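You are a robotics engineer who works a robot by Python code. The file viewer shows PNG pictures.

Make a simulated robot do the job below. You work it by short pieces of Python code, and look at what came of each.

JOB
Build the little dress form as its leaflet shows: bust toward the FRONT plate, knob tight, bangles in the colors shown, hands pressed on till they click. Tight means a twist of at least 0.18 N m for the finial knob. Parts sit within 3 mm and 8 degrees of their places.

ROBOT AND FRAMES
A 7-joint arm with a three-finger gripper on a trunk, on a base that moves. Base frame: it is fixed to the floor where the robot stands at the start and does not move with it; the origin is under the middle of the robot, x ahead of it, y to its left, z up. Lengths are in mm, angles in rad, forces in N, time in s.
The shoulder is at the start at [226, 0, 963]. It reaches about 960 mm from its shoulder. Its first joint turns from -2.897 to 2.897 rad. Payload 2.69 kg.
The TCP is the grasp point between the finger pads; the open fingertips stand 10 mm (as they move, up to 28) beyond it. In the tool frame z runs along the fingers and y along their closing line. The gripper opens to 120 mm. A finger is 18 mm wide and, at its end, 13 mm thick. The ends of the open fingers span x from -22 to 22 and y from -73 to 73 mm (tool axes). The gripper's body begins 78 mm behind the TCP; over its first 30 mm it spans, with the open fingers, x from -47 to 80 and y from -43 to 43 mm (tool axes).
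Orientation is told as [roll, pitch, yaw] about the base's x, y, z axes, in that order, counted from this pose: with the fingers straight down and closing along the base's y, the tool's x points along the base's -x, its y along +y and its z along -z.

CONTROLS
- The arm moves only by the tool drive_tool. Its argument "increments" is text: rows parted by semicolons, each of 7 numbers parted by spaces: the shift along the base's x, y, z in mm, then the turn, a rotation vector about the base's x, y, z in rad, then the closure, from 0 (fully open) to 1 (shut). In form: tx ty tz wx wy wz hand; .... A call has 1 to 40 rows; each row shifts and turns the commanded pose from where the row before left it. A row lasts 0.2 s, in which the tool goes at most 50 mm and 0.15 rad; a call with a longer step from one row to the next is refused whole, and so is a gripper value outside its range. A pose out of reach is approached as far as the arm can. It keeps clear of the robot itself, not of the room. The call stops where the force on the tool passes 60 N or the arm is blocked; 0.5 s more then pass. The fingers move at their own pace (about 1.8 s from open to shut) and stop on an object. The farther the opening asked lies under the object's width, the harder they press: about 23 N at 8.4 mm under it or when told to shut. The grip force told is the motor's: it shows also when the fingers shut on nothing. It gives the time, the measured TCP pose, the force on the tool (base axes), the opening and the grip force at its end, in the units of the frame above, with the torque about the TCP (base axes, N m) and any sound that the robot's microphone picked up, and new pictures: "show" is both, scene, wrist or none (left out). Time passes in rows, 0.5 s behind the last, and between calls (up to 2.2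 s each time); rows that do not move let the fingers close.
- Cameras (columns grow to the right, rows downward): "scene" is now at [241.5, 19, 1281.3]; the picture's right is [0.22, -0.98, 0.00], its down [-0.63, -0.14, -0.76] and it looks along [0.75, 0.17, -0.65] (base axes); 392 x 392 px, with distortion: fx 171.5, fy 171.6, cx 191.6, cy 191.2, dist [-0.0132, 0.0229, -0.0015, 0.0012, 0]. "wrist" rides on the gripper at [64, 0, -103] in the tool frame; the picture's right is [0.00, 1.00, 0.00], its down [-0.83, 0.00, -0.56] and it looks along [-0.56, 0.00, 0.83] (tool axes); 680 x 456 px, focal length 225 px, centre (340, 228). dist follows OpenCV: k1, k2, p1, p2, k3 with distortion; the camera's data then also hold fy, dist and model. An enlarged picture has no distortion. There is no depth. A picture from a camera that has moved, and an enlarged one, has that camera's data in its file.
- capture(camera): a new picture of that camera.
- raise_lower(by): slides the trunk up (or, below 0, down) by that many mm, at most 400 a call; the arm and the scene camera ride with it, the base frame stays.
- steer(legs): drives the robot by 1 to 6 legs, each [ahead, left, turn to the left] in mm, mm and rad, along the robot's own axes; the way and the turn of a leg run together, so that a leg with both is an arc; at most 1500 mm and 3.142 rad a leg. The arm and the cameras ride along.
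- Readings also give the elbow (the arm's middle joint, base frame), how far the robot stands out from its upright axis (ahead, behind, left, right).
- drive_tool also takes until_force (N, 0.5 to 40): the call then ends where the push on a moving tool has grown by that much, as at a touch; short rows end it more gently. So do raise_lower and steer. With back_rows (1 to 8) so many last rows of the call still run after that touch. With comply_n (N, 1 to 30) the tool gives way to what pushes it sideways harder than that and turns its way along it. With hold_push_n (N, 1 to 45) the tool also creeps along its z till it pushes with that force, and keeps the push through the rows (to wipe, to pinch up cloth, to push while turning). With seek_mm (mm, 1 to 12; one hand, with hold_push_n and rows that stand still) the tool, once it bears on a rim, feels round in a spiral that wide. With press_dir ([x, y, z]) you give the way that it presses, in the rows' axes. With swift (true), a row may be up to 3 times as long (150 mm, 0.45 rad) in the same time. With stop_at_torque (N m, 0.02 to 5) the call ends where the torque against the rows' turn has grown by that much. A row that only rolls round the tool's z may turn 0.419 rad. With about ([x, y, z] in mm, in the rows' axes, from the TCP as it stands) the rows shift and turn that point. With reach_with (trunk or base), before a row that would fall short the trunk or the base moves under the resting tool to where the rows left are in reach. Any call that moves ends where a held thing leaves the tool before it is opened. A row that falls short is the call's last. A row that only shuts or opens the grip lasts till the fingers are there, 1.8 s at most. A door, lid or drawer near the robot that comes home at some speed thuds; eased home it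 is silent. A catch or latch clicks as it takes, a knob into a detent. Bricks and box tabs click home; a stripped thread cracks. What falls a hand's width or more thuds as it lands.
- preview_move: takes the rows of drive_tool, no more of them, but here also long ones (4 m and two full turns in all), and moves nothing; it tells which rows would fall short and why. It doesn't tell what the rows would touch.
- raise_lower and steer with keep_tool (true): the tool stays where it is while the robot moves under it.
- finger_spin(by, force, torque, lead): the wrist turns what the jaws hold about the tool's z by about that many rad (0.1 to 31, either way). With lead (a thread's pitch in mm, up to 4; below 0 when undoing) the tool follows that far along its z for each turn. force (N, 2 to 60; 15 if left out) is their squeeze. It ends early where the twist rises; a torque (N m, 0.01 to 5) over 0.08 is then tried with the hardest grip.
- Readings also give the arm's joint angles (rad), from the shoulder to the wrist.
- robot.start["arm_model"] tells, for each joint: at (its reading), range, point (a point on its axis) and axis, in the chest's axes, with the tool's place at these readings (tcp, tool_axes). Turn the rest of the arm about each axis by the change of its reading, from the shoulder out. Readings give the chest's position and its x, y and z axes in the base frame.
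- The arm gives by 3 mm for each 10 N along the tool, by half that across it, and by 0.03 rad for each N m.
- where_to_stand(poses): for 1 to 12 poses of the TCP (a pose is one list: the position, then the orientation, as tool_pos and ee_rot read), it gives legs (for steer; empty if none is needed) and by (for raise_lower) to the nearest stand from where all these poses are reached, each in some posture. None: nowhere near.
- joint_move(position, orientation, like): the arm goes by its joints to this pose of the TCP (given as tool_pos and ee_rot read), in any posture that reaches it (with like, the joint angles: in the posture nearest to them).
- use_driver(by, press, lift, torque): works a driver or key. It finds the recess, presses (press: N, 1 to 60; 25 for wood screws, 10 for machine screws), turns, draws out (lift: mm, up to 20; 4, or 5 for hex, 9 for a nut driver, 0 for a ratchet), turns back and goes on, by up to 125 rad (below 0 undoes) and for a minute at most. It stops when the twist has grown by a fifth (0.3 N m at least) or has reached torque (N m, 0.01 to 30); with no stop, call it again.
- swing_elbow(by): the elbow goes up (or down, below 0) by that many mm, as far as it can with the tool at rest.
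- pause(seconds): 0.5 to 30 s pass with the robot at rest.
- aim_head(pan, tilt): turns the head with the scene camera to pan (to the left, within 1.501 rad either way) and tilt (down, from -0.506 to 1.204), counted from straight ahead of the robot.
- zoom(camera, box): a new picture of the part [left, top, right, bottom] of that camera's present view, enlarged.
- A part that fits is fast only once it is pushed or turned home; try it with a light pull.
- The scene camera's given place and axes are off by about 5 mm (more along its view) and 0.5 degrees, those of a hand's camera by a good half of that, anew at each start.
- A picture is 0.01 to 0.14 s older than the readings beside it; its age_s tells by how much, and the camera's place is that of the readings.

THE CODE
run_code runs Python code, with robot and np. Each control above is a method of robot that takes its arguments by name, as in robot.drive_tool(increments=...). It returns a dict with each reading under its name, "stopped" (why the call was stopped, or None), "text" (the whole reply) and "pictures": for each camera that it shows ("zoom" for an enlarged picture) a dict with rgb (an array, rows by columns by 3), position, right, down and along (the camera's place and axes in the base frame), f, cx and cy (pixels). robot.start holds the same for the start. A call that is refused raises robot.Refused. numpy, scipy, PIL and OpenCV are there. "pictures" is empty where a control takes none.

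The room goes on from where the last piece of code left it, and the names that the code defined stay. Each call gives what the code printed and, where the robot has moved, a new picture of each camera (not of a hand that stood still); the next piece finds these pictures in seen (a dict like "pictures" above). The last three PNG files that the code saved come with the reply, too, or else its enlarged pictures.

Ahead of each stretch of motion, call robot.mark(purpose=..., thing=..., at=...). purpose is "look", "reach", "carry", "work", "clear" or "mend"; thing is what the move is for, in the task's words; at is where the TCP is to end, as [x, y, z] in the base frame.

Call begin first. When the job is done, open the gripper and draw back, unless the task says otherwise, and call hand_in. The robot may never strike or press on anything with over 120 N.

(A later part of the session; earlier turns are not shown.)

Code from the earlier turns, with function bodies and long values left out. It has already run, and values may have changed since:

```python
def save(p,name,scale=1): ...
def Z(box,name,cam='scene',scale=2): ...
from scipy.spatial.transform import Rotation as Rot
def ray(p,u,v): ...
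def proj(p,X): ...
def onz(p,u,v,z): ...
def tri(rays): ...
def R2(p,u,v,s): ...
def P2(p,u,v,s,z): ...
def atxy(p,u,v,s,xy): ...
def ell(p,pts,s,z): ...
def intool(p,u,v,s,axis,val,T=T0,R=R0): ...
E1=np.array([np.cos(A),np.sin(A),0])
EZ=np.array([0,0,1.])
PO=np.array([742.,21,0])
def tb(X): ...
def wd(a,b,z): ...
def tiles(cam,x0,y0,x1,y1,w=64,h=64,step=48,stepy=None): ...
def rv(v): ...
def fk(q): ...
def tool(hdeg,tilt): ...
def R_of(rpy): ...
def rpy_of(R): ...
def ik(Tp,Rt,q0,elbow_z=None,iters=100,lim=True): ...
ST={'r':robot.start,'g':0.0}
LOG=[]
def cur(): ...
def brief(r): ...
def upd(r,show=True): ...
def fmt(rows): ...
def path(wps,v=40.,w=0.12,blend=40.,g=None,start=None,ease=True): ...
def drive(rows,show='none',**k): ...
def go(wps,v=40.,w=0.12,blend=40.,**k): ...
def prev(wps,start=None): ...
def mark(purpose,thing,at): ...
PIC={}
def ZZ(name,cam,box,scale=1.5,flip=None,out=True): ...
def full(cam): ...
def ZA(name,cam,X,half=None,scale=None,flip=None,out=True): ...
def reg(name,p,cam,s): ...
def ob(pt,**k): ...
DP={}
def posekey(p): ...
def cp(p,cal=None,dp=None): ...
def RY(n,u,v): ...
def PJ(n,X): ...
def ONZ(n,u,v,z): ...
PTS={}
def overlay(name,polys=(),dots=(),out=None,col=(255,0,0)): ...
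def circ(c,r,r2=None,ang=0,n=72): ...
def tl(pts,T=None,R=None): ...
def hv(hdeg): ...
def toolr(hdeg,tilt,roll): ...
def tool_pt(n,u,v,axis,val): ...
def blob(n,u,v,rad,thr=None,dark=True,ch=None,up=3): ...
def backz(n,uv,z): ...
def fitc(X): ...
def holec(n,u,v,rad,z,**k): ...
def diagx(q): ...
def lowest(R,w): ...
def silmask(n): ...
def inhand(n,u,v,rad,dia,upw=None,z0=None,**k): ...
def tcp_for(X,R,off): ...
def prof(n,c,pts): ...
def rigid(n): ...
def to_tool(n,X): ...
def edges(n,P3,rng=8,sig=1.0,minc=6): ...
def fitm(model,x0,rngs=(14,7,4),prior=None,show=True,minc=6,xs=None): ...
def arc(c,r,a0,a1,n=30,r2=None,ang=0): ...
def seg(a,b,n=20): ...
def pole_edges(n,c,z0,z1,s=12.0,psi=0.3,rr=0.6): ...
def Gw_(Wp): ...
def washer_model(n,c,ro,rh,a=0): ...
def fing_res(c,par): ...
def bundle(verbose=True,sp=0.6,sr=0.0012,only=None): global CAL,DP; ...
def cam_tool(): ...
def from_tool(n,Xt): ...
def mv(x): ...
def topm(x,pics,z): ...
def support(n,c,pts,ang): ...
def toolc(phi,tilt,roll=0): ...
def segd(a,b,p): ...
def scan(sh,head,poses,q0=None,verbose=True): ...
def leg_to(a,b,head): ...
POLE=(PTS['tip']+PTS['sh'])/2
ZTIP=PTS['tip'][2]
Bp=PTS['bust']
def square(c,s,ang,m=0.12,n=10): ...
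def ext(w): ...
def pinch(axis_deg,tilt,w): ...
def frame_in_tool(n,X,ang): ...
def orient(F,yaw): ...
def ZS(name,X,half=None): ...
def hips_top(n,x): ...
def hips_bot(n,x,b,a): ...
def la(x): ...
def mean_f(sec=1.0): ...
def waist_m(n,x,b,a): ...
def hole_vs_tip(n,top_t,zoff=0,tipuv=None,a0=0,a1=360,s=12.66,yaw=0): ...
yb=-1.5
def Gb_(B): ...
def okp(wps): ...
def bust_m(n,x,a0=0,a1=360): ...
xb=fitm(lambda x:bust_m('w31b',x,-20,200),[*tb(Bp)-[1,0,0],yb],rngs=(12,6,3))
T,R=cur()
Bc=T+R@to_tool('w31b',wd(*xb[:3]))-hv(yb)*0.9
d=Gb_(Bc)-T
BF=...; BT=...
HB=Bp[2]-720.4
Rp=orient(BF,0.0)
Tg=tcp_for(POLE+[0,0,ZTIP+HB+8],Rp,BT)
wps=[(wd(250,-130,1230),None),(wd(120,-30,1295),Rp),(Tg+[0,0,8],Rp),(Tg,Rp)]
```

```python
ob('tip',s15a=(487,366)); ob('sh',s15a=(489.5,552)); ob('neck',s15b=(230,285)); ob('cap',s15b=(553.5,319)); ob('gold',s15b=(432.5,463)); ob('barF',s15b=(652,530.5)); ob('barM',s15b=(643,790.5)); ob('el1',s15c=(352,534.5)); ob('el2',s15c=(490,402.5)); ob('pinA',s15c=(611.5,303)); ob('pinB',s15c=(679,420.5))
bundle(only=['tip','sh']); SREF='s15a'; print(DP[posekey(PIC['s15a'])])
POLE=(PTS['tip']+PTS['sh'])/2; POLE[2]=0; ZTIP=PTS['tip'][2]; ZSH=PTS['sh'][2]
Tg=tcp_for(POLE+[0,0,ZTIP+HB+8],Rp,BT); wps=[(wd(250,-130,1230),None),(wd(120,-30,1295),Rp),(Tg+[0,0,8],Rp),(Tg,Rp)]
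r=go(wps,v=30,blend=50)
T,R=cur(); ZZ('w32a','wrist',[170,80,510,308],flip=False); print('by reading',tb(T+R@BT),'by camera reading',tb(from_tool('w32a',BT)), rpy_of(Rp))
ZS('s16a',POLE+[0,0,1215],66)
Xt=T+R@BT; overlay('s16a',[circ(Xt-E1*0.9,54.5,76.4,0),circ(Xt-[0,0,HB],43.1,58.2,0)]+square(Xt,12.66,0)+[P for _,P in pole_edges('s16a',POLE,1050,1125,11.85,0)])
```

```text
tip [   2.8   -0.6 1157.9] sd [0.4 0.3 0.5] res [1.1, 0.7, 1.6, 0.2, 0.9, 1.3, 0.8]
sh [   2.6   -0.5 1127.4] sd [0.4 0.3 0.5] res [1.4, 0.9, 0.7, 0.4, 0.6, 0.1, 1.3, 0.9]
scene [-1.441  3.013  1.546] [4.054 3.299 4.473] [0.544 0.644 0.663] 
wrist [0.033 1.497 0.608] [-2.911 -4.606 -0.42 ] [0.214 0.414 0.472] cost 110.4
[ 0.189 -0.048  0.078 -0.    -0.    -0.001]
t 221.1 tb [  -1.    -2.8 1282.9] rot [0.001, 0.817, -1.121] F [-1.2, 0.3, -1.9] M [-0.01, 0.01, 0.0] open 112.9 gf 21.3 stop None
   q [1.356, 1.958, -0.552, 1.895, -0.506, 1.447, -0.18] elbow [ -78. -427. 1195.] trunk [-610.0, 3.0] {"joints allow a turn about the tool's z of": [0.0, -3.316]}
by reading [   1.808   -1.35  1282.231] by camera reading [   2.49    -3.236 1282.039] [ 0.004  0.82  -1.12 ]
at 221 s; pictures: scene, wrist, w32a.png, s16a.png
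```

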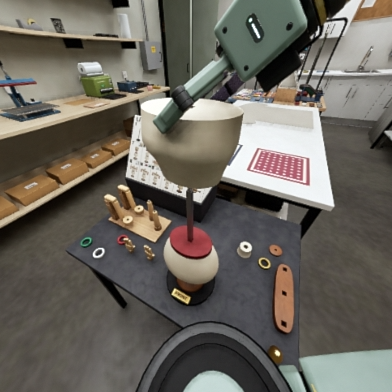

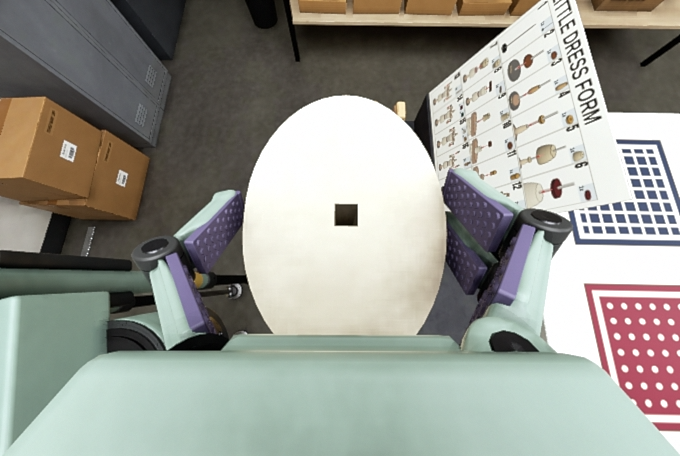

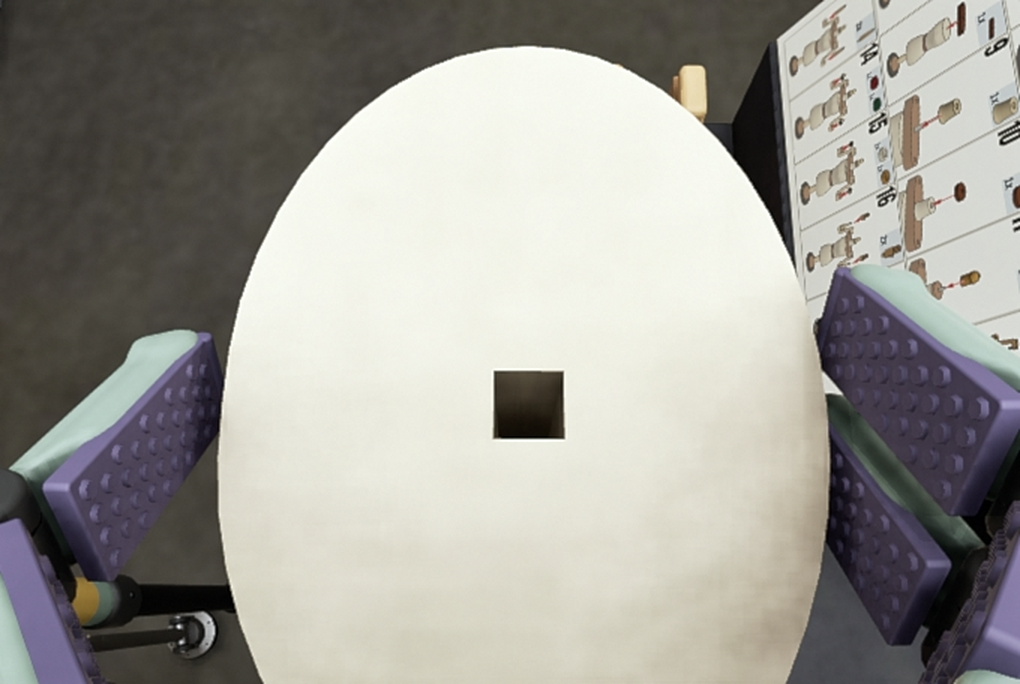

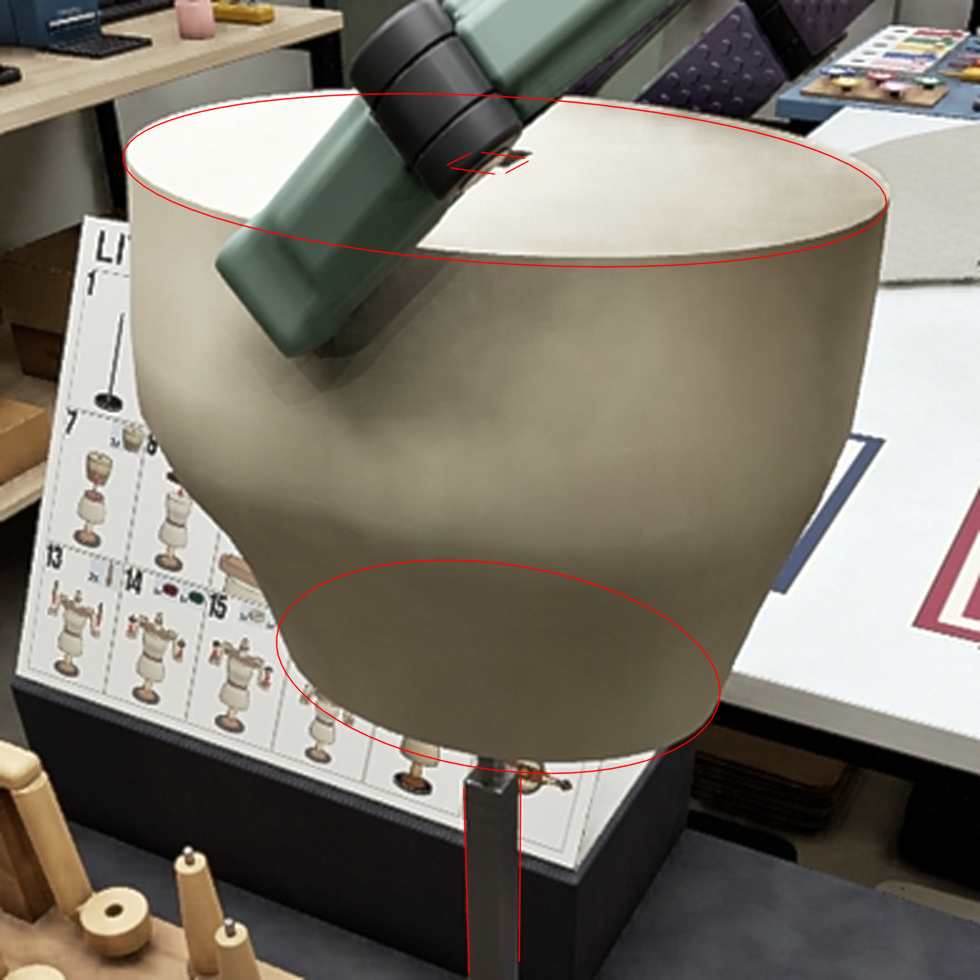

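```python
overlay('s16a'); overlay('w32a')
```

```text
at 221 s; pictures: s16a.png, w32a.png
```

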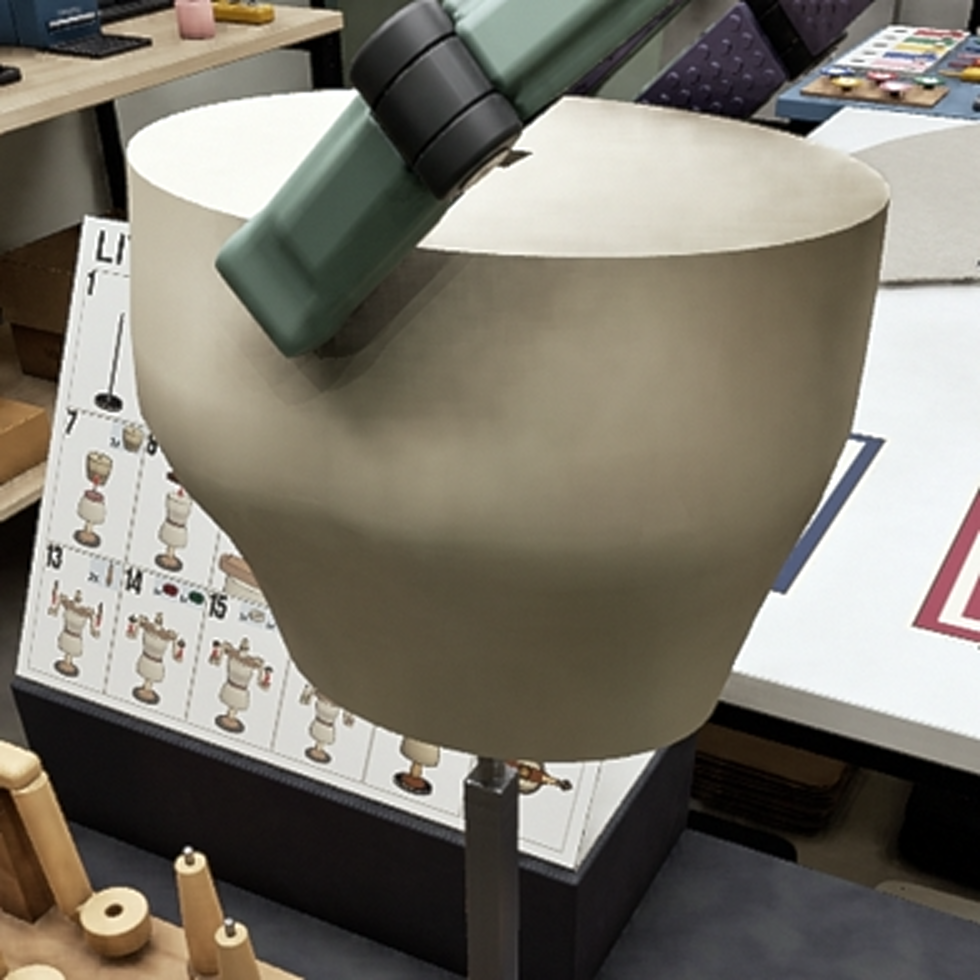

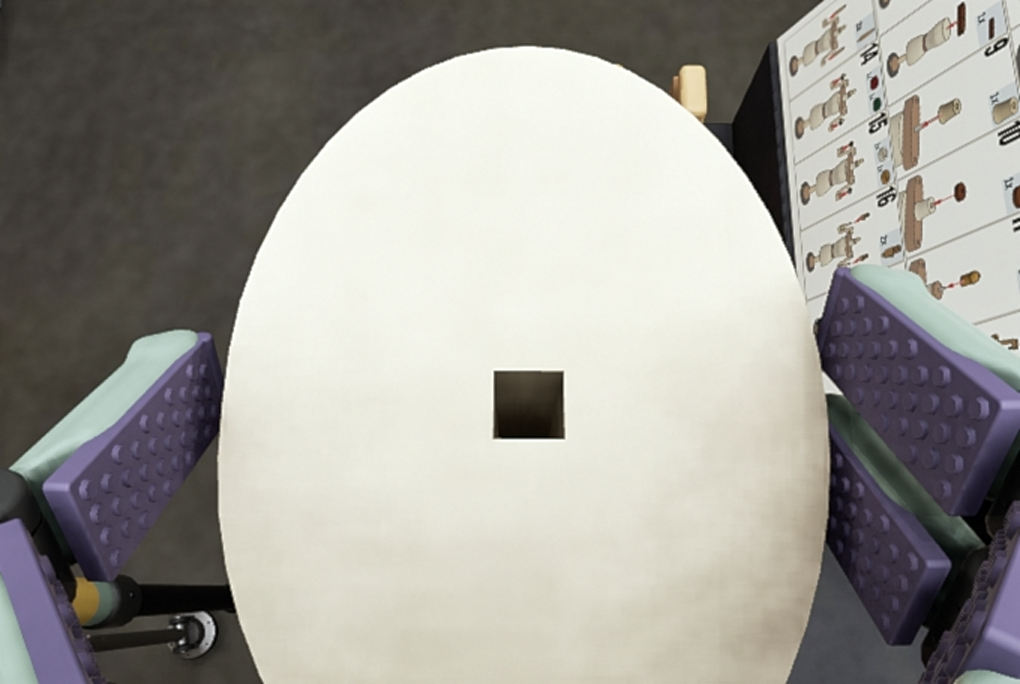

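```python
n='s16a'
o=cp(n)['position']; print('cam',tb(o).round(1))
lat=np.cross(EZ,(POLE-o)*[1,1,0]); lat/=np.linalg.norm(lat); print('lat',tb(PO+lat).round(3))
xp=fitm(lambda x:pole_edges(n,POLE*[1,1,0]+lat*x[0],1040,1122,x[1],0),[0,11.85],show=False)
zt=1282.1
xt=fitm(lambda x:[(n,arc(wd(x[0],x[1],x[2])-E1*0.9,54.5,a0,a1,40,76.4,0)) for a0,a1 in ((195,345),(75,135))],[2.5,-2,zt],prior=lambda x:[(x[2]-zt)/0.3],show=False)
xb=fitm(lambda x:[(n,arc(wd(x[0],x[1],x[2]),x[3],140,285,60,x[4],0))],[2.5,-2,zt-HB,43.1,58.2],prior=lambda x:[(x[2]-zt+HB)/0.3,(x[3]-43.1)/.2,(x[4]-58.2)/.2],show=False)
overlay(n,[arc(wd(*xt[:3])-E1*0.9,54.5,0,360,80,76.4,0),arc(wd(*xb[:3]),xb[3],120,300,60,xb[4],0)]+[P for _,P in pole_edges(n,POLE*[1,1,0]+lat*xp[0],1040,ZSH,xp[1],0)]+square(wd(*xt[:3]),12.66,0,m=0))
for nm,x in (('top',xt),('bot',xb)):
    d=wd(*x[:3])-POLE-lat*xp[0]; print(nm,'lat',d@lat,'along',d@np.cross(lat,EZ))
```

```text
cam [-232.2 -125.6 1348.3]
lat [-0.47   0.883  0.   ]
fit [ 0.28 11.77] sd [0.07 0.1 ] med res 0.46 n 35
fit [   4.45   -0.29 1282.72] sd [0.21 0.15 0.06] med res 0.49 n 74
fit [   4.87   -0.87 1167.59   41.65   58.1 ] sd [0.55 0.26 0.32 0.42 0.2 ] med res 0.24 n 58
top lat -0.8543908354865124 along 1.634629543180274
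bot lat -1.562920110600646 along 1.7357479405552336
at 221 s; pictures: s16a.png
```

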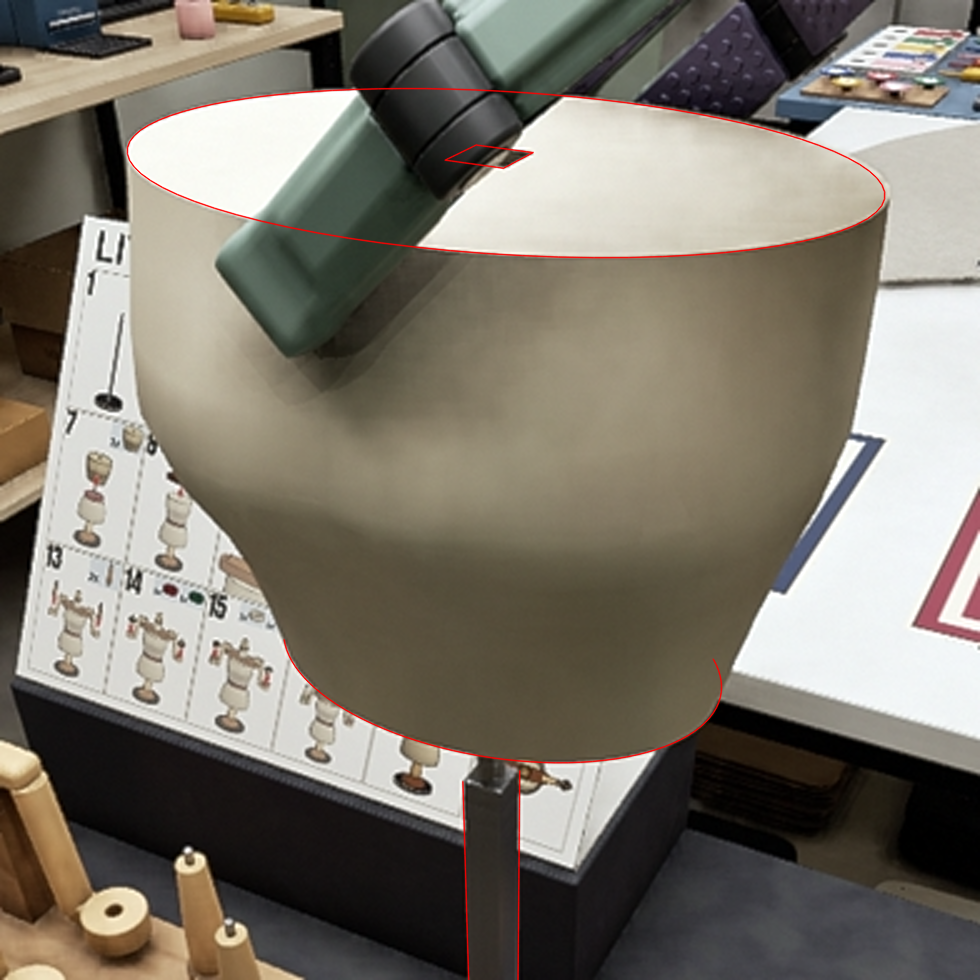

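```python
T,R=cur(); d=lat*1.3+np.cross(lat,EZ)*0.3
mark('carry','bust (step 7)',wd(-1.3,-1.5,1070.5))
dr=Rot.from_matrix(Rp@R.T).as_rotvec(); print(dr)
g=ST['g']
rows=[list(d*0.5+[0,0,-3])+list(dr*0.5)+[g],list(d*0.5+[0,0,-5])+list(dr*0.5)+[g]]+[[0,0,-z,0,0,0,g] for z in (5,5,5,5,4,3,2)]
r=drive(rows,until_force=3)
F,M=mean_f(0.6)
ZS('s17a',wd(2.7,-0.5,1180),48)
n='s17a'; Xt=cur()[0]+cur()[1]@BT; print('by TCP',tb(Xt).round(1)); zt=Xt[2]
xp=fitm(lambda x:pole_edges(n,POLE*[1,1,0]+lat*x[0],1020,1085,x[1],0),[0,11.85],show=False)
xt=fitm(lambda x:[(n,arc(wd(x[0],x[1],x[2])-E1*0.9,54.5,a0,a1,40,76.4,0)) for a0,a1 in ((195,345),(75,135))],[2.5,-1,zt],prior=lambda x:[(x[2]-zt)/0.3],show=False)
xb=fitm(lambda x:[(n,arc(wd(x[0],x[1],x[2]),x[3],150,270,60,x[4],0))],[2.5,-1,zt-HB,42.5,58.2],prior=lambda x:[(x[2]-zt+HB)/0.3,(x[3]-42.5)/.2,(x[4]-58.2)/.2],show=False)
overlay(n,[arc(wd(*xt[:3])-E1*0.9,54.5,0,360,80,76.4,0),arc(wd(*xb[:3]),xb[3],120,300,60,xb[4],0)]+[P for _,P in pole_edges(n,POLE*[1,1,0]+lat*xp[0],1020,1090,xp[1],0)]+square(wd(*xt[:3]),12.66,0,m=0))
for nm,x in (('top',xt),('bot',xb)):
    d=wd(*x[:3])-POLE-lat*xp[0]; print(nm,'lat',d@lat,'along',d@np.cross(lat,EZ))
ZA('w33a','wrist',Xt,120); print('by cam',tb(from_tool('w33a',BT)).round(1))
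```

```text
[ 0.003 -0.001 -0.002]
t 223.2 tb [  -0.8   -1.7 1244.6] rot [0.002, 0.817, -1.121] F [0.3, 0.4, -2.8] M [-0.01, -0.03, -0.01] open 112.9 gf 21.5 stop None
   q [1.388, 1.897, -0.585, 2.009, -0.529, 1.388, -0.19] elbow [ -78. -439. 1173.] trunk [-610.0, 3.0] {"joints allow a turn about the tool's z of": [0.349, -3.316]}
F [ 0.14 -0.09 -2.48] M [-0.022 -0.023 -0.02 ] tb [  -0.9   -1.8 1244.7] [0.001, 0.817, -1.118] ['mean force']
by TCP [   1.9   -0.3 1244. ]
fit [ 0.18 11.86] sd [0.06 0.09] med res 0.49 n 21
fit [   2.16   -1.55 1245.66] sd [0.31 0.24 0.1 ] med res 0.44 n 58
fit [   4.25    0.23 1129.54   40.95   58.11] sd [0.51 0.22 0.31 0.43 0.17] med res 0.01 n 63
top lat -0.7962129637456862 along -0.9762840578352303
bot lat -0.20167645118965047 along 1.7066721401348541
by cam [   1.8   -0.4 1245. ]
at 224 s; pictures: scene, wrist, s17a.png, w33a.png
```

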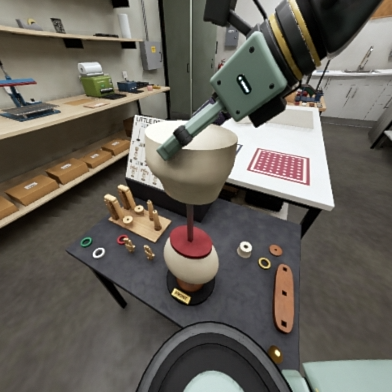

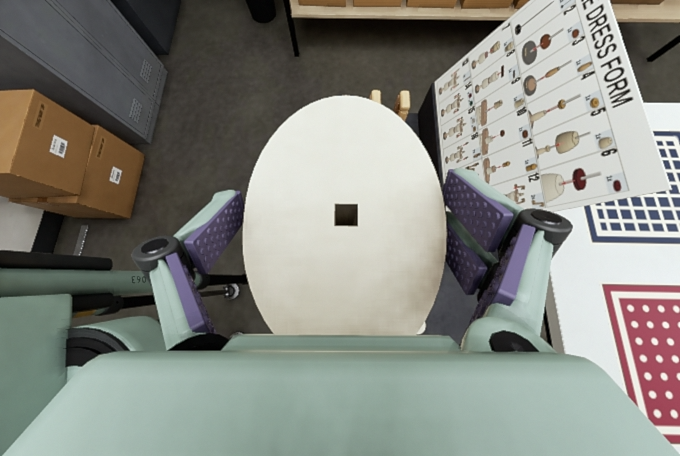

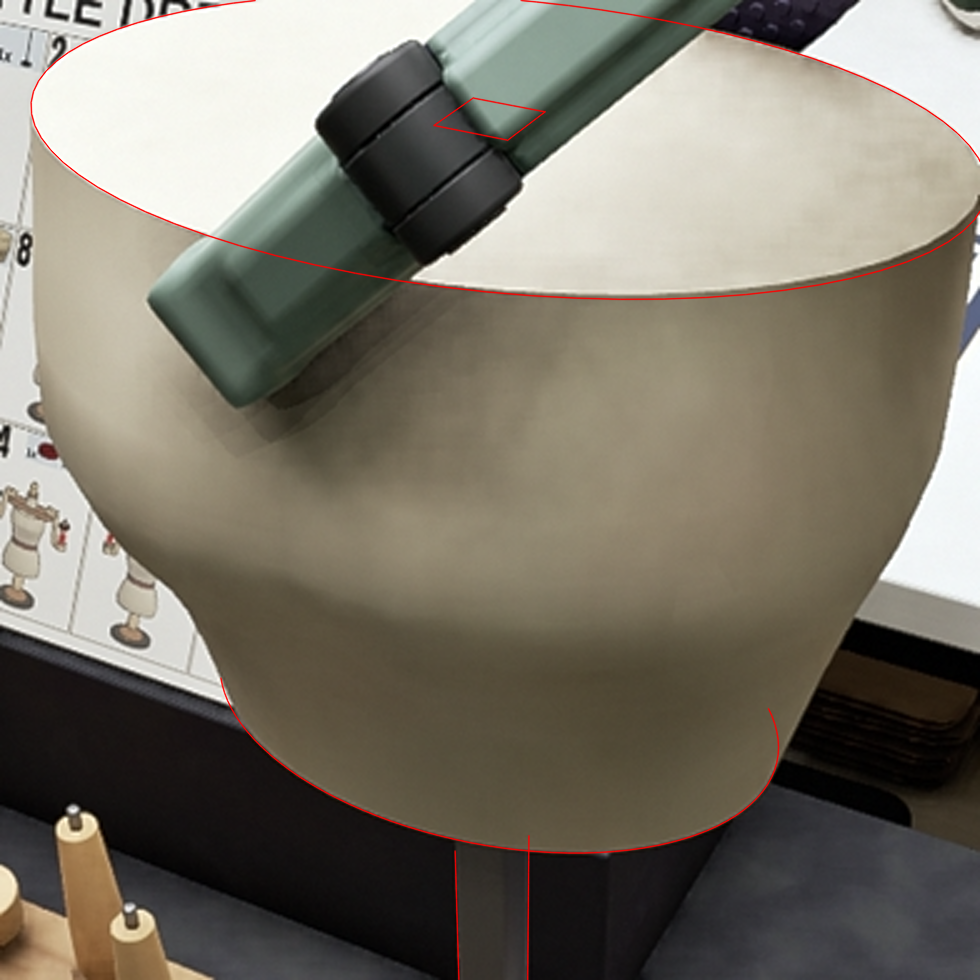

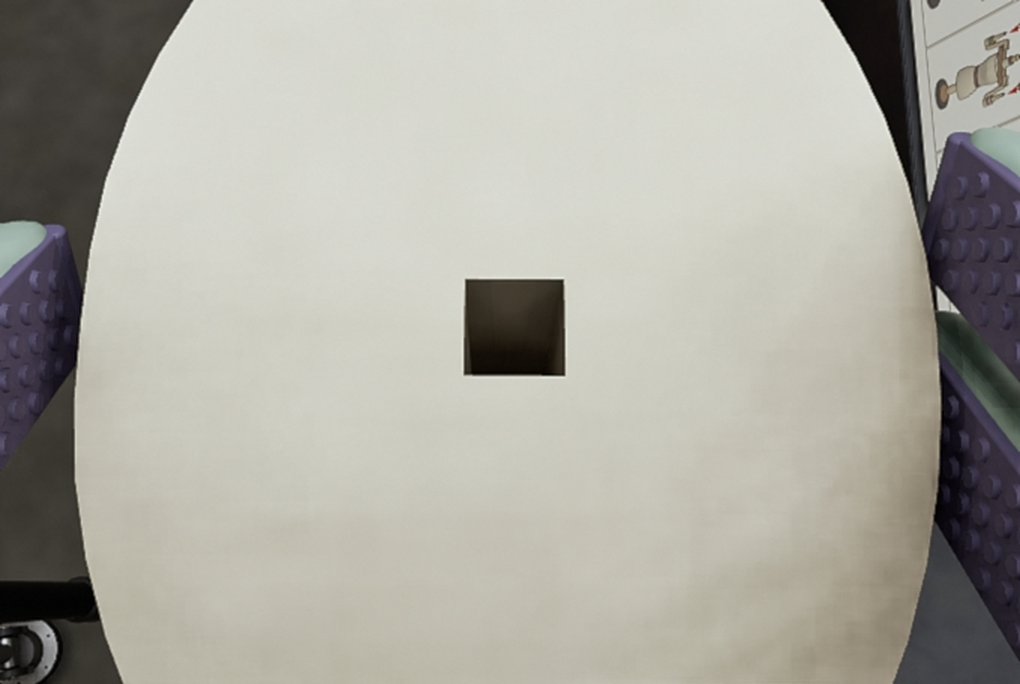

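```python
g=ST['g']; d=E1*0.3
rows=[list(d+[0,0,-1.5])+[0,0,0,g]]+[[0,0,-z,0,0,0,g] for z in (1.5,1.5,1.5,1.5,2,2,2.5,3)]
r=drive(rows,until_force=2.5)
F=np.array(r['force']); print(tb(PO+F))
if r['stopped'] is None and np.linalg.norm(F[:2])<2.5:
    z=cur()[0][2]
    r=upd(robot.raise_lower(by=float(1068.5-z),until_force=5))
F,M=mean_f(0.6)
```

```text
t 226.1 tb [  -0.5   -1.1 1228.2] rot [0.001, 0.817, -1.118] F [0.9, 0.5, -2.3] M [-0.03, -0.02, -0.02] open 112.9 gf 21.1 stop None
   q [1.396, 1.864, -0.602, 2.058, -0.546, 1.367, -0.192] elbow [ -80. -446. 1166.] trunk [-610.0, 3.0] {"joints allow a turn about the tool's z of": [0.349, -3.316]}
[ 1.027  0.073 -2.3  ]
t 236.5 tb [  -1.6   -0.3 1072.5] rot [0.001, 0.817, -1.118] F [0.5, 0.0, -2.4] M [0.0, 0.03, 0.0] open 112.9 gf 21.7 stop the force on the tool changed by as much as was asked; the commanded pose is now the measured one
   q [1.398, 1.868, -0.604, 2.058, -0.545, 1.363, -0.194] elbow [ -81. -442. 1011.] trunk [-454.0, 160.0] {}
F [ 0.04  0.04 -2.57] M [ 0.014 -0.018  0.02 ] tb [  -1.5   -0.1 1072.7] [0.001, 0.817, -1.118] ['mean force']
at 237 s; pictures: scene, wrist
```

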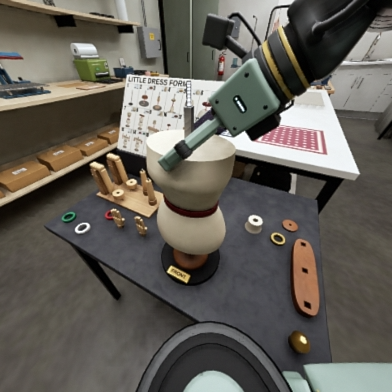

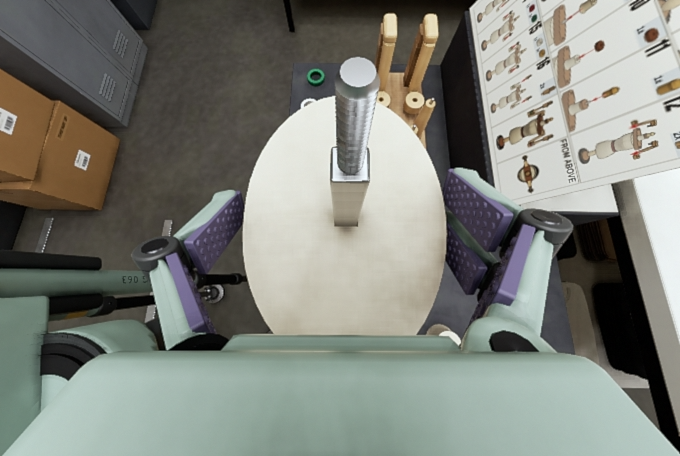

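```python
ZS('s18a',wd(2.7,-0.5,1010),50)
print(ST['r']['text'])
print(LOG[-2]['text'])
Xt=cur()[0]+cur()[1]@BT; print('by TCP',tb(Xt).round(1))
ZA('w34a','wrist',wd(2.7,-0.5,1120),150); print('by cam',tb(from_tool('w34a',BT)).round(1))
```

```text
time: 237.1
tool_pos: [740.7, 20.3, 1072.7]
ee_rot: [0.001, 0.817, -1.118]
force: [0.1, -0.1, -3.8]
mean force: [0.02, 0.05, -2.57]
ft_torque: [0.02, -0.01, 0.02]
opening: 112.9
gripper_force: 21.4
joint angles: [1.398, 1.868, -0.604, 2.058, -0.545, 1.363, -0.194]
elbow: [855.6, -413.2, 1010.8]
trunk travel left (down, up): [-454.0, 160.0]
robot x, y, heading: [414.9, -360.9, 0.699]
stands out: [569.0, 306.0, 306.0, 395.0]
chest position: [510.3, -280.3, 876.1]
chest axes: [[0.7649, 0.6441, -0.0001], [-0.6441, 0.7649, 0.0], [0.0001, 0.0001, 1.0]]
head pan, tilt: [0.218, 0.702]
time: 236.5
tool_pos: [740.7, 20.1, 1072.5]
ee_rot: [0.001, 0.817, -1.118]
force: [0.5, 0.0, -2.4]
ft_torque: [0.0, 0.03, 0.0]
opening: 112.9
gripper_force: 21.7
joint angles: [1.398, 1.868, -0.604, 2.058, -0.545, 1.363, -0.194]
elbow: [855.6, -413.2, 1010.8]
trunk travel left (down, up): [-454.0, 160.0]
robot x, y, heading: [414.9, -360.9, 0.699]
stands out: [569.0, 306.0, 306.0, 395.0]
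chest position: [510.3, -280.4, 876.0]
chest axes: [[0.7649, 0.6441, -0.0001], [-0.6441, 0.7649, 0.0], [0.0001, 0.0001, 1.0]]
head pan, tilt: [0.218, 0.702]
stopped: the force on the tool changed by as much as was asked; the commanded pose is now the measured one
by TCP [   1.3    1.4 1072. ]
by cam [   2.7   -0.6 1071.7]
at 237 s; pictures: s18a.png, w34a.png
```

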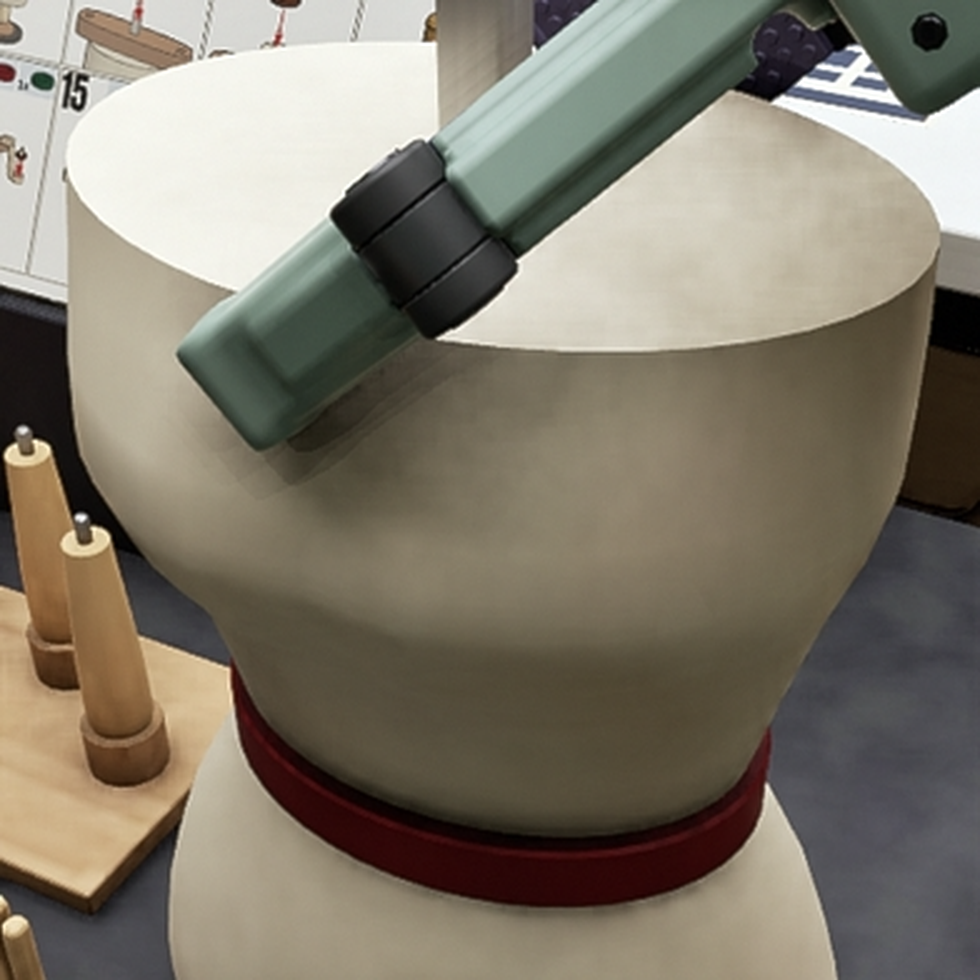

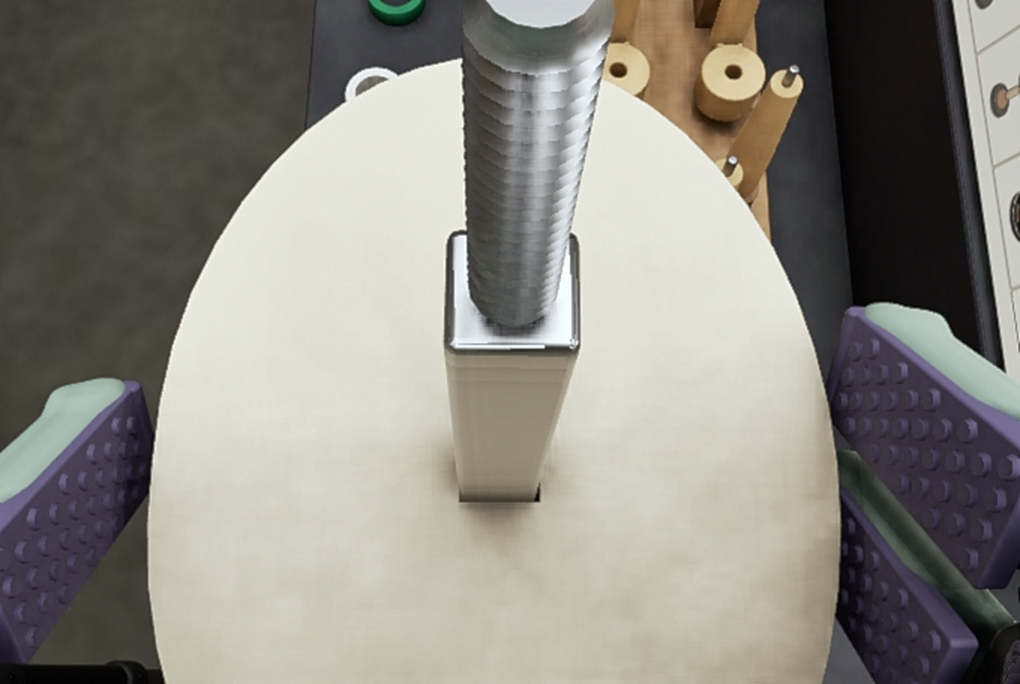

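```python
q=np.array(ST['r']['joint angles'])
bm=wd(91.4,-292.1,743.3)
for til in (20,25,30):
    print('tilt',til)
    Rg=toolc(3.1,til); Rq=toolc(90,til)
    Tg=bm-hv(3.1)*8+[0,0,12]
    for zs in (876,960,1033):
        print(' zs',zs)
        scan((-240,-149),15,[('pre',Tg-Rg[:,2]*110,Rg,zs),('grip',Tg,Rg,zs),('mid',wd(60,-200,1100),toolc(50,til),zs),('hover',wd(2.7,-8.5,1205),Rq,zs),('seat',wd(2.7,-8.5,1105),Rq,zs)],q0=q)
ZS('s18b',bm,45)
```

```text
tilt 20
 zs 876
  pre err 0.0 margin 0.16 j4 [ 2.12  1.74 -0.91  2.4  -1.15  1.58  0.61] elbow [-313. -494.  957.] pole dist 285
  grip err 0.0 margin 0.09 j4 [ 2.03  1.59 -1.22  2.48 -1.5   1.5   0.67] elbow [-279. -508.  894.] pole dist 285
  mid err 0.0 margin 0.08 j2 [ 1.72  2.08 -0.63  1.72 -0.71  1.89 -0.02] elbow [-186. -445. 1077.] pole dist 261
  hover err 14.2 margin 0.00 j2 [ 0.96  2.16 -0.49  1.48 -0.69  2.01  0.02] elbow [ -14. -317. 1103.] pole dist 113
  seat err 0.0 margin 0.08 j2 [ 1.08  2.09 -0.58  1.75 -0.65  1.9  -0.01] elbow [ -21. -353. 1080.] pole dist 88
 zs 960
  pre err 0.0 margin 0.03 j4 [ 2.16  1.64 -1.13  2.54 -1.37  1.47  0.63] elbow [-326. -498. 1001.] pole dist 285
  grip err 0.0 margin 0.04 j4 [ 2.06  1.42 -1.46  2.53 -1.78  1.48  0.66] elbow [-286. -504.  909.] pole dist 285
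  mid err 0.0 margin 0.23 j2 [ 1.78  1.94 -0.69  1.99 -0.77  1.76  0.  ] elbow [-199. -474. 1114.] pole dist 261
  hover err 0.0 margin 0.05 j2 [ 1.07  2.12 -0.58  1.7  -0.65  1.92 -0.02] elbow [ -24. -346. 1173.] pole dist 89
  seat err 0.0 margin 0.22 j2 [ 1.13  1.94 -0.64  2.02 -0.71  1.77  0.02] elbow [ -14. -384. 1117.] pole dist 88
 zs 1033
  pre err 5.7 margin 0.00 j4 [ 2.2   1.72 -1.42  2.57 -1.53  1.25  0.61] elbow [-334. -494. 1091.] pole dist 285
  grip err 0.0 margin 0.05 j4 [ 2.09  1.42 -1.73  2.51 -2.    1.32  0.67] elbow [-295. -502.  975.] pole dist 285
  mid err 0.0 margin 0.34 j2 [ 1.82  1.82 -0.78  2.18 -0.86  1.66  0.02] elbow [-211. -491. 1148.] pole dist 261
  hover err 0.0 margin 0.18 j2 [ 1.11  1.99 -0.62  1.94 -0.69  1.81  0.01] elbow [ -16. -375. 1205.] pole dist 88
  seat err 0.0 margin 0.34 j2 [ 1.17  1.83 -0.73  2.21 -0.8   1.66  0.03] elbow [ -12. -405. 1150.] pole dist 88
tilt 25
 zs 876
  pre err 0.0 margin 0.09 j4 [ 2.22  1.71 -0.89  2.47 -1.17  1.48  0.58] elbow [-349. -486.  949.] pole dist 285
  grip err 0.0 margin 0.04 j4 [ 2.07  1.5  -1.2   2.53 -1.57  1.5   0.66] elbow [-292. -507.  863.] pole dist 285
  mid err 0.0 margin 0.13 j2 [ 1.74  2.03 -0.6   1.76 -0.71  1.83 -0.02] elbow [-192. -456. 1062.] pole dist 276
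  hover err 6.4 margin 0.00 j2 [ 0.95  2.16 -0.47  1.46 -0.7   2.01  0.02] elbow [ -13. -315. 1103.] pole dist 118
  seat err 0.0 margin 0.13 j2 [ 1.1   2.04 -0.55  1.79 -0.66  1.83 -0.  ] elbow [ -20. -365. 1065.] pole dist 107
 zs 960
  pre err 6.3 margin 0.00 j4 [ 2.29  1.72 -1.16  2.57 -1.34  1.3   0.55] elbow [-366. -481. 1027.] pole dist 285
  grip err 1.3 margin 0.00 j4 [ 2.13  1.71 -1.58  2.57 -1.77  1.1   0.72] elbow [-312. -500. 1012.] pole dist 285
  mid err 0.0 margin 0.28 j2 [ 1.8   1.88 -0.67  2.02 -0.78  1.71  0.  ] elbow [-208. -482. 1097.] pole dist 276
  hover err 0.0 margin 0.10 j2 [ 1.09  2.07 -0.55  1.73 -0.65  1.86 -0.01] elbow [ -22. -358. 1158.] pole dist 107
  seat err 0.0 margin 0.28 j2 [ 1.16  1.89 -0.62  2.05 -0.72  1.71  0.01] elbow [ -16. -396. 1100.] pole dist 107
 zs 1033
  pre err 15.2 margin 0.00 j4 [ 2.27  1.73 -1.45  2.57 -1.52  1.15  0.52] elbow [-359. -485. 1093.] pole dist 285
  grip err 0.0 margin 0.01 j4 [ 2.13  1.5  -1.8   2.55 -2.08  1.16  0.71] elbow [-313. -502. 1000.] pole dist 285
  mid err 0.0 margin 0.36 j4 [ 1.85  1.77 -0.76  2.21 -0.86  1.61  0.  ] elbow [-223. -497. 1129.] pole dist 276
  hover err 0.0 margin 0.23 j2 [ 1.14  1.94 -0.59  1.97 -0.7   1.75  0.01] elbow [ -16. -387. 1189.] pole dist 107
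  seat err 0.0 margin 0.32 j4 [ 1.21  1.77 -0.71  2.24 -0.81  1.61  0.01] elbow [ -18. -417. 1132.] pole dist 107
tilt 30
 zs 876
  pre err 0.0 margin 0.02 j4 [ 2.26  1.6  -0.85  2.54 -1.23  1.49  0.58] elbow [-364. -487.  910.] pole dist 285
  grip err 1.8 margin 0.00 j4 [ 2.16  1.58 -1.24  2.57 -1.59  1.32  0.65] elbow [-325. -500.  892.] pole dist 285
  mid err 0.0 margin 0.19 j2 [ 1.76  1.98 -0.57  1.8  -0.72  1.77 -0.01] elbow [-198. -466. 1045.] pole dist 285
  hover err 0.0 margin 0.00 j2 [ 0.97  2.16 -0.47  1.45 -0.69  1.98  0.01] elbow [ -16. -319. 1103.] pole dist 126
  seat err 0.0 margin 0.18 j2 [ 1.11  1.98 -0.53  1.82 -0.67  1.78  0.  ] elbow [ -18. -376. 1048.] pole dist 126
 zs 960
  pre err 15.8 margin 0.00 j4 [ 2.37  1.73 -1.19  2.57 -1.31  1.2   0.45] elbow [-394. -469. 1029.] pole dist 285
  grip err 7.9 margin 0.00 j4 [ 2.18  1.72 -1.6   2.57 -1.8   1.01  0.68] elbow [-327. -496. 1012.] pole dist 285
  mid err 0.0 margin 0.34 j2 [ 1.82  1.83 -0.65  2.05 -0.79  1.65 -0.  ] elbow [-216. -490. 1078.] pole dist 285
  hover err 0.0 margin 0.15 j2 [ 1.1   2.01 -0.52  1.77 -0.66  1.8  -0.  ] elbow [ -19. -370. 1142.] pole dist 126
  seat err 0.0 margin 0.33 j2 [ 1.18  1.83 -0.6   2.08 -0.73  1.66  0.01] elbow [ -17. -407. 1081.] pole dist 126
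 zs 1033
  pre err 23.8 margin 0.00 j4 [ 2.36  1.73 -1.49  2.57 -1.5   1.04  0.41] elbow [-388. -473. 1095.] pole dist 285
  grip err 3.7 margin 0.00 j4 [ 2.12  1.72 -1.9   2.57 -2.16  0.88  0.85] elbow [-310. -502. 1073.] pole dist 285
  mid err 0.0 margin 0.33 j4 [ 1.88  1.71 -0.75  2.23 -0.87  1.56 -0.01] elbow [-234. -503. 1108.] pole dist 285
  hover err 0.0 margin 0.29 j2 [ 1.16  1.88 -0.57  2.   -0.71  1.69  0.01] elbow [ -16. -398. 1170.] pole dist 126
  seat err 0.0 margin 0.30 j4 [ 1.24  1.72 -0.7   2.27 -0.81  1.56 -0.  ] elbow [ -24. -428. 1112.] pole dist 126
at 237 s; pictures: s18b.png
```

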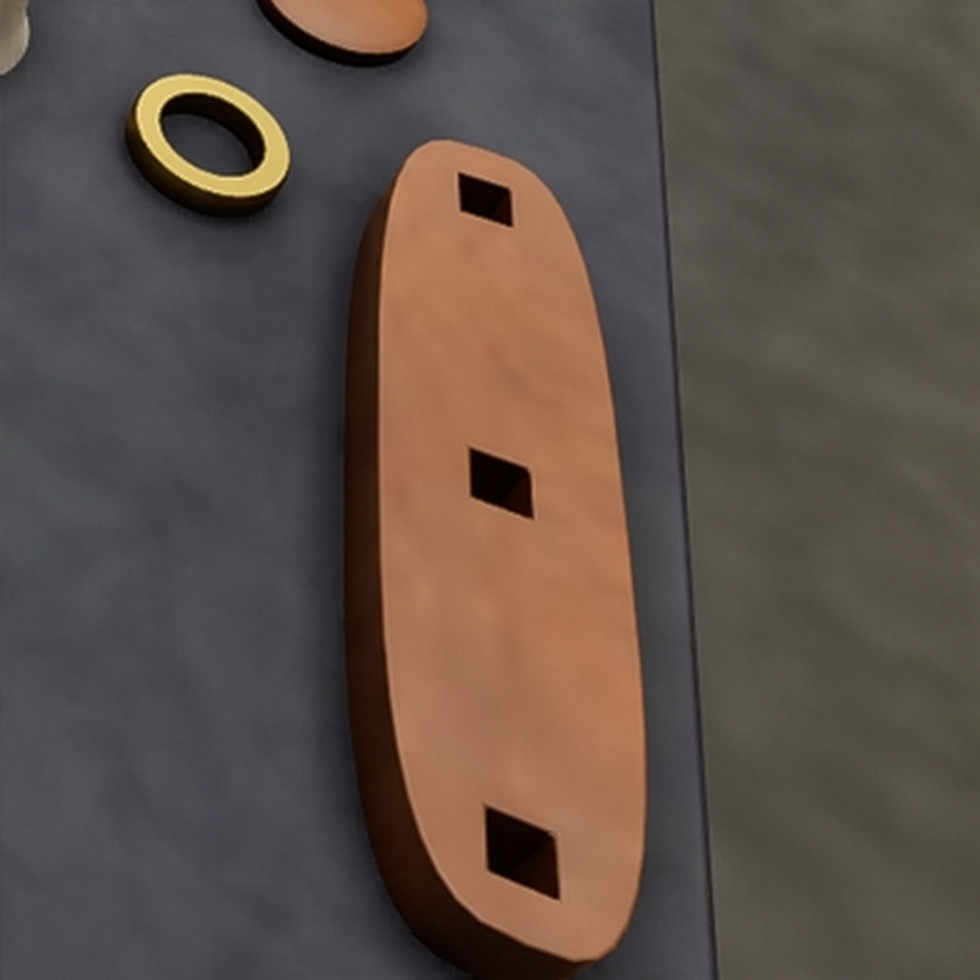

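```python
T,R=cur(); g=ST['g']
til=18; Rg=toolc(3.1,til); Tg=bm-hv(3.1)*6+[0,0,10.5]
print('lowest',Tg[2]+lowest(Rg,44))
T1=T-R[:,2]*85+[0,0,-1.5]
wps=[(T1,None,0),(wd(60,-230,1040),toolc(45,30),0.2),(Tg+[0,0,85],Rg,0.38)]
okp(wps+[(Tg,Rg)])
mark('clear','bust (step 7)',T1)
r=drive([[0,0,-1.2,0,0,0,g],[0,0,-0.3,0,0,0,g],[0,0,0,0,0,0,0]])
print(r['opening'])
assert r['opening']>118
```

```text
lowest 721.323193136935
every row is in reach
t 238.0 tb [  -0.4    0.5 1068.9] rot [0.001, 0.818, -1.118] F [-0.6, -0.8, -0.6] M [-0.01, -0.02, -0.01] open 119.9 gf 0.1 stop None
   q [1.4, 1.862, -0.606, 2.065, -0.548, 1.358, -0.194] elbow [ -83. -446. 1010.] trunk [-454.0, 160.0] {"joints allow a turn about the tool's z of": [0.349, -3.316]}
119.9
at 238 s; pictures: scene, wrist
```

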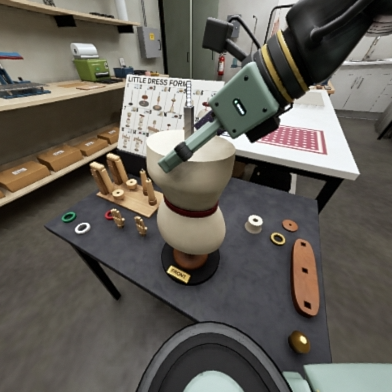

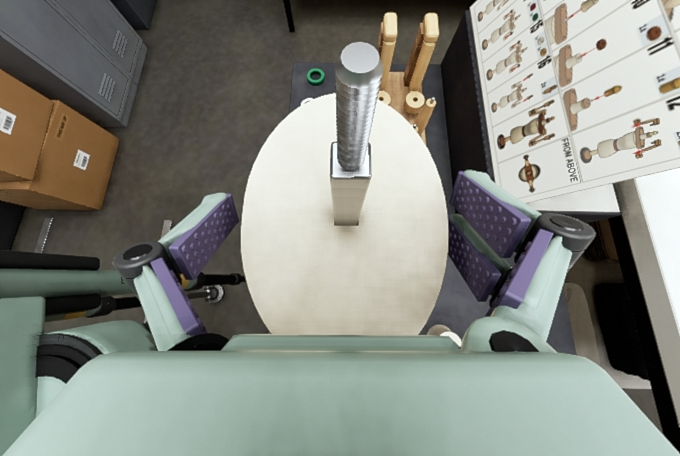

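```python
mark('reach','shoulder bar (step 8)',Tg+[0,0,85])
r=go(wps,v=42,blend=45)
ZA('w35a','wrist',bm,150); ZS('s19a',wd(2.7,-0.5,1040),55)
```

```text
t 242.1 tb [  84.2 -294.6  838.6] rot [-0.002, 0.312, -2.655] F [-0.2, -0.3, -0.3] M [0.0, 0.01, -0.01] open 73.9 gf 0.0 stop None
   q [2.082, 1.892, -1.08, 2.33, -1.168, 1.414, 0.576] elbow [-291. -480. 1004.] trunk [-454.0, 160.0] {"joints allow a turn about the tool's z of": [0.0, -3.665]}
at 242 s; pictures: scene, wrist, w35a.png, s19a.png
```

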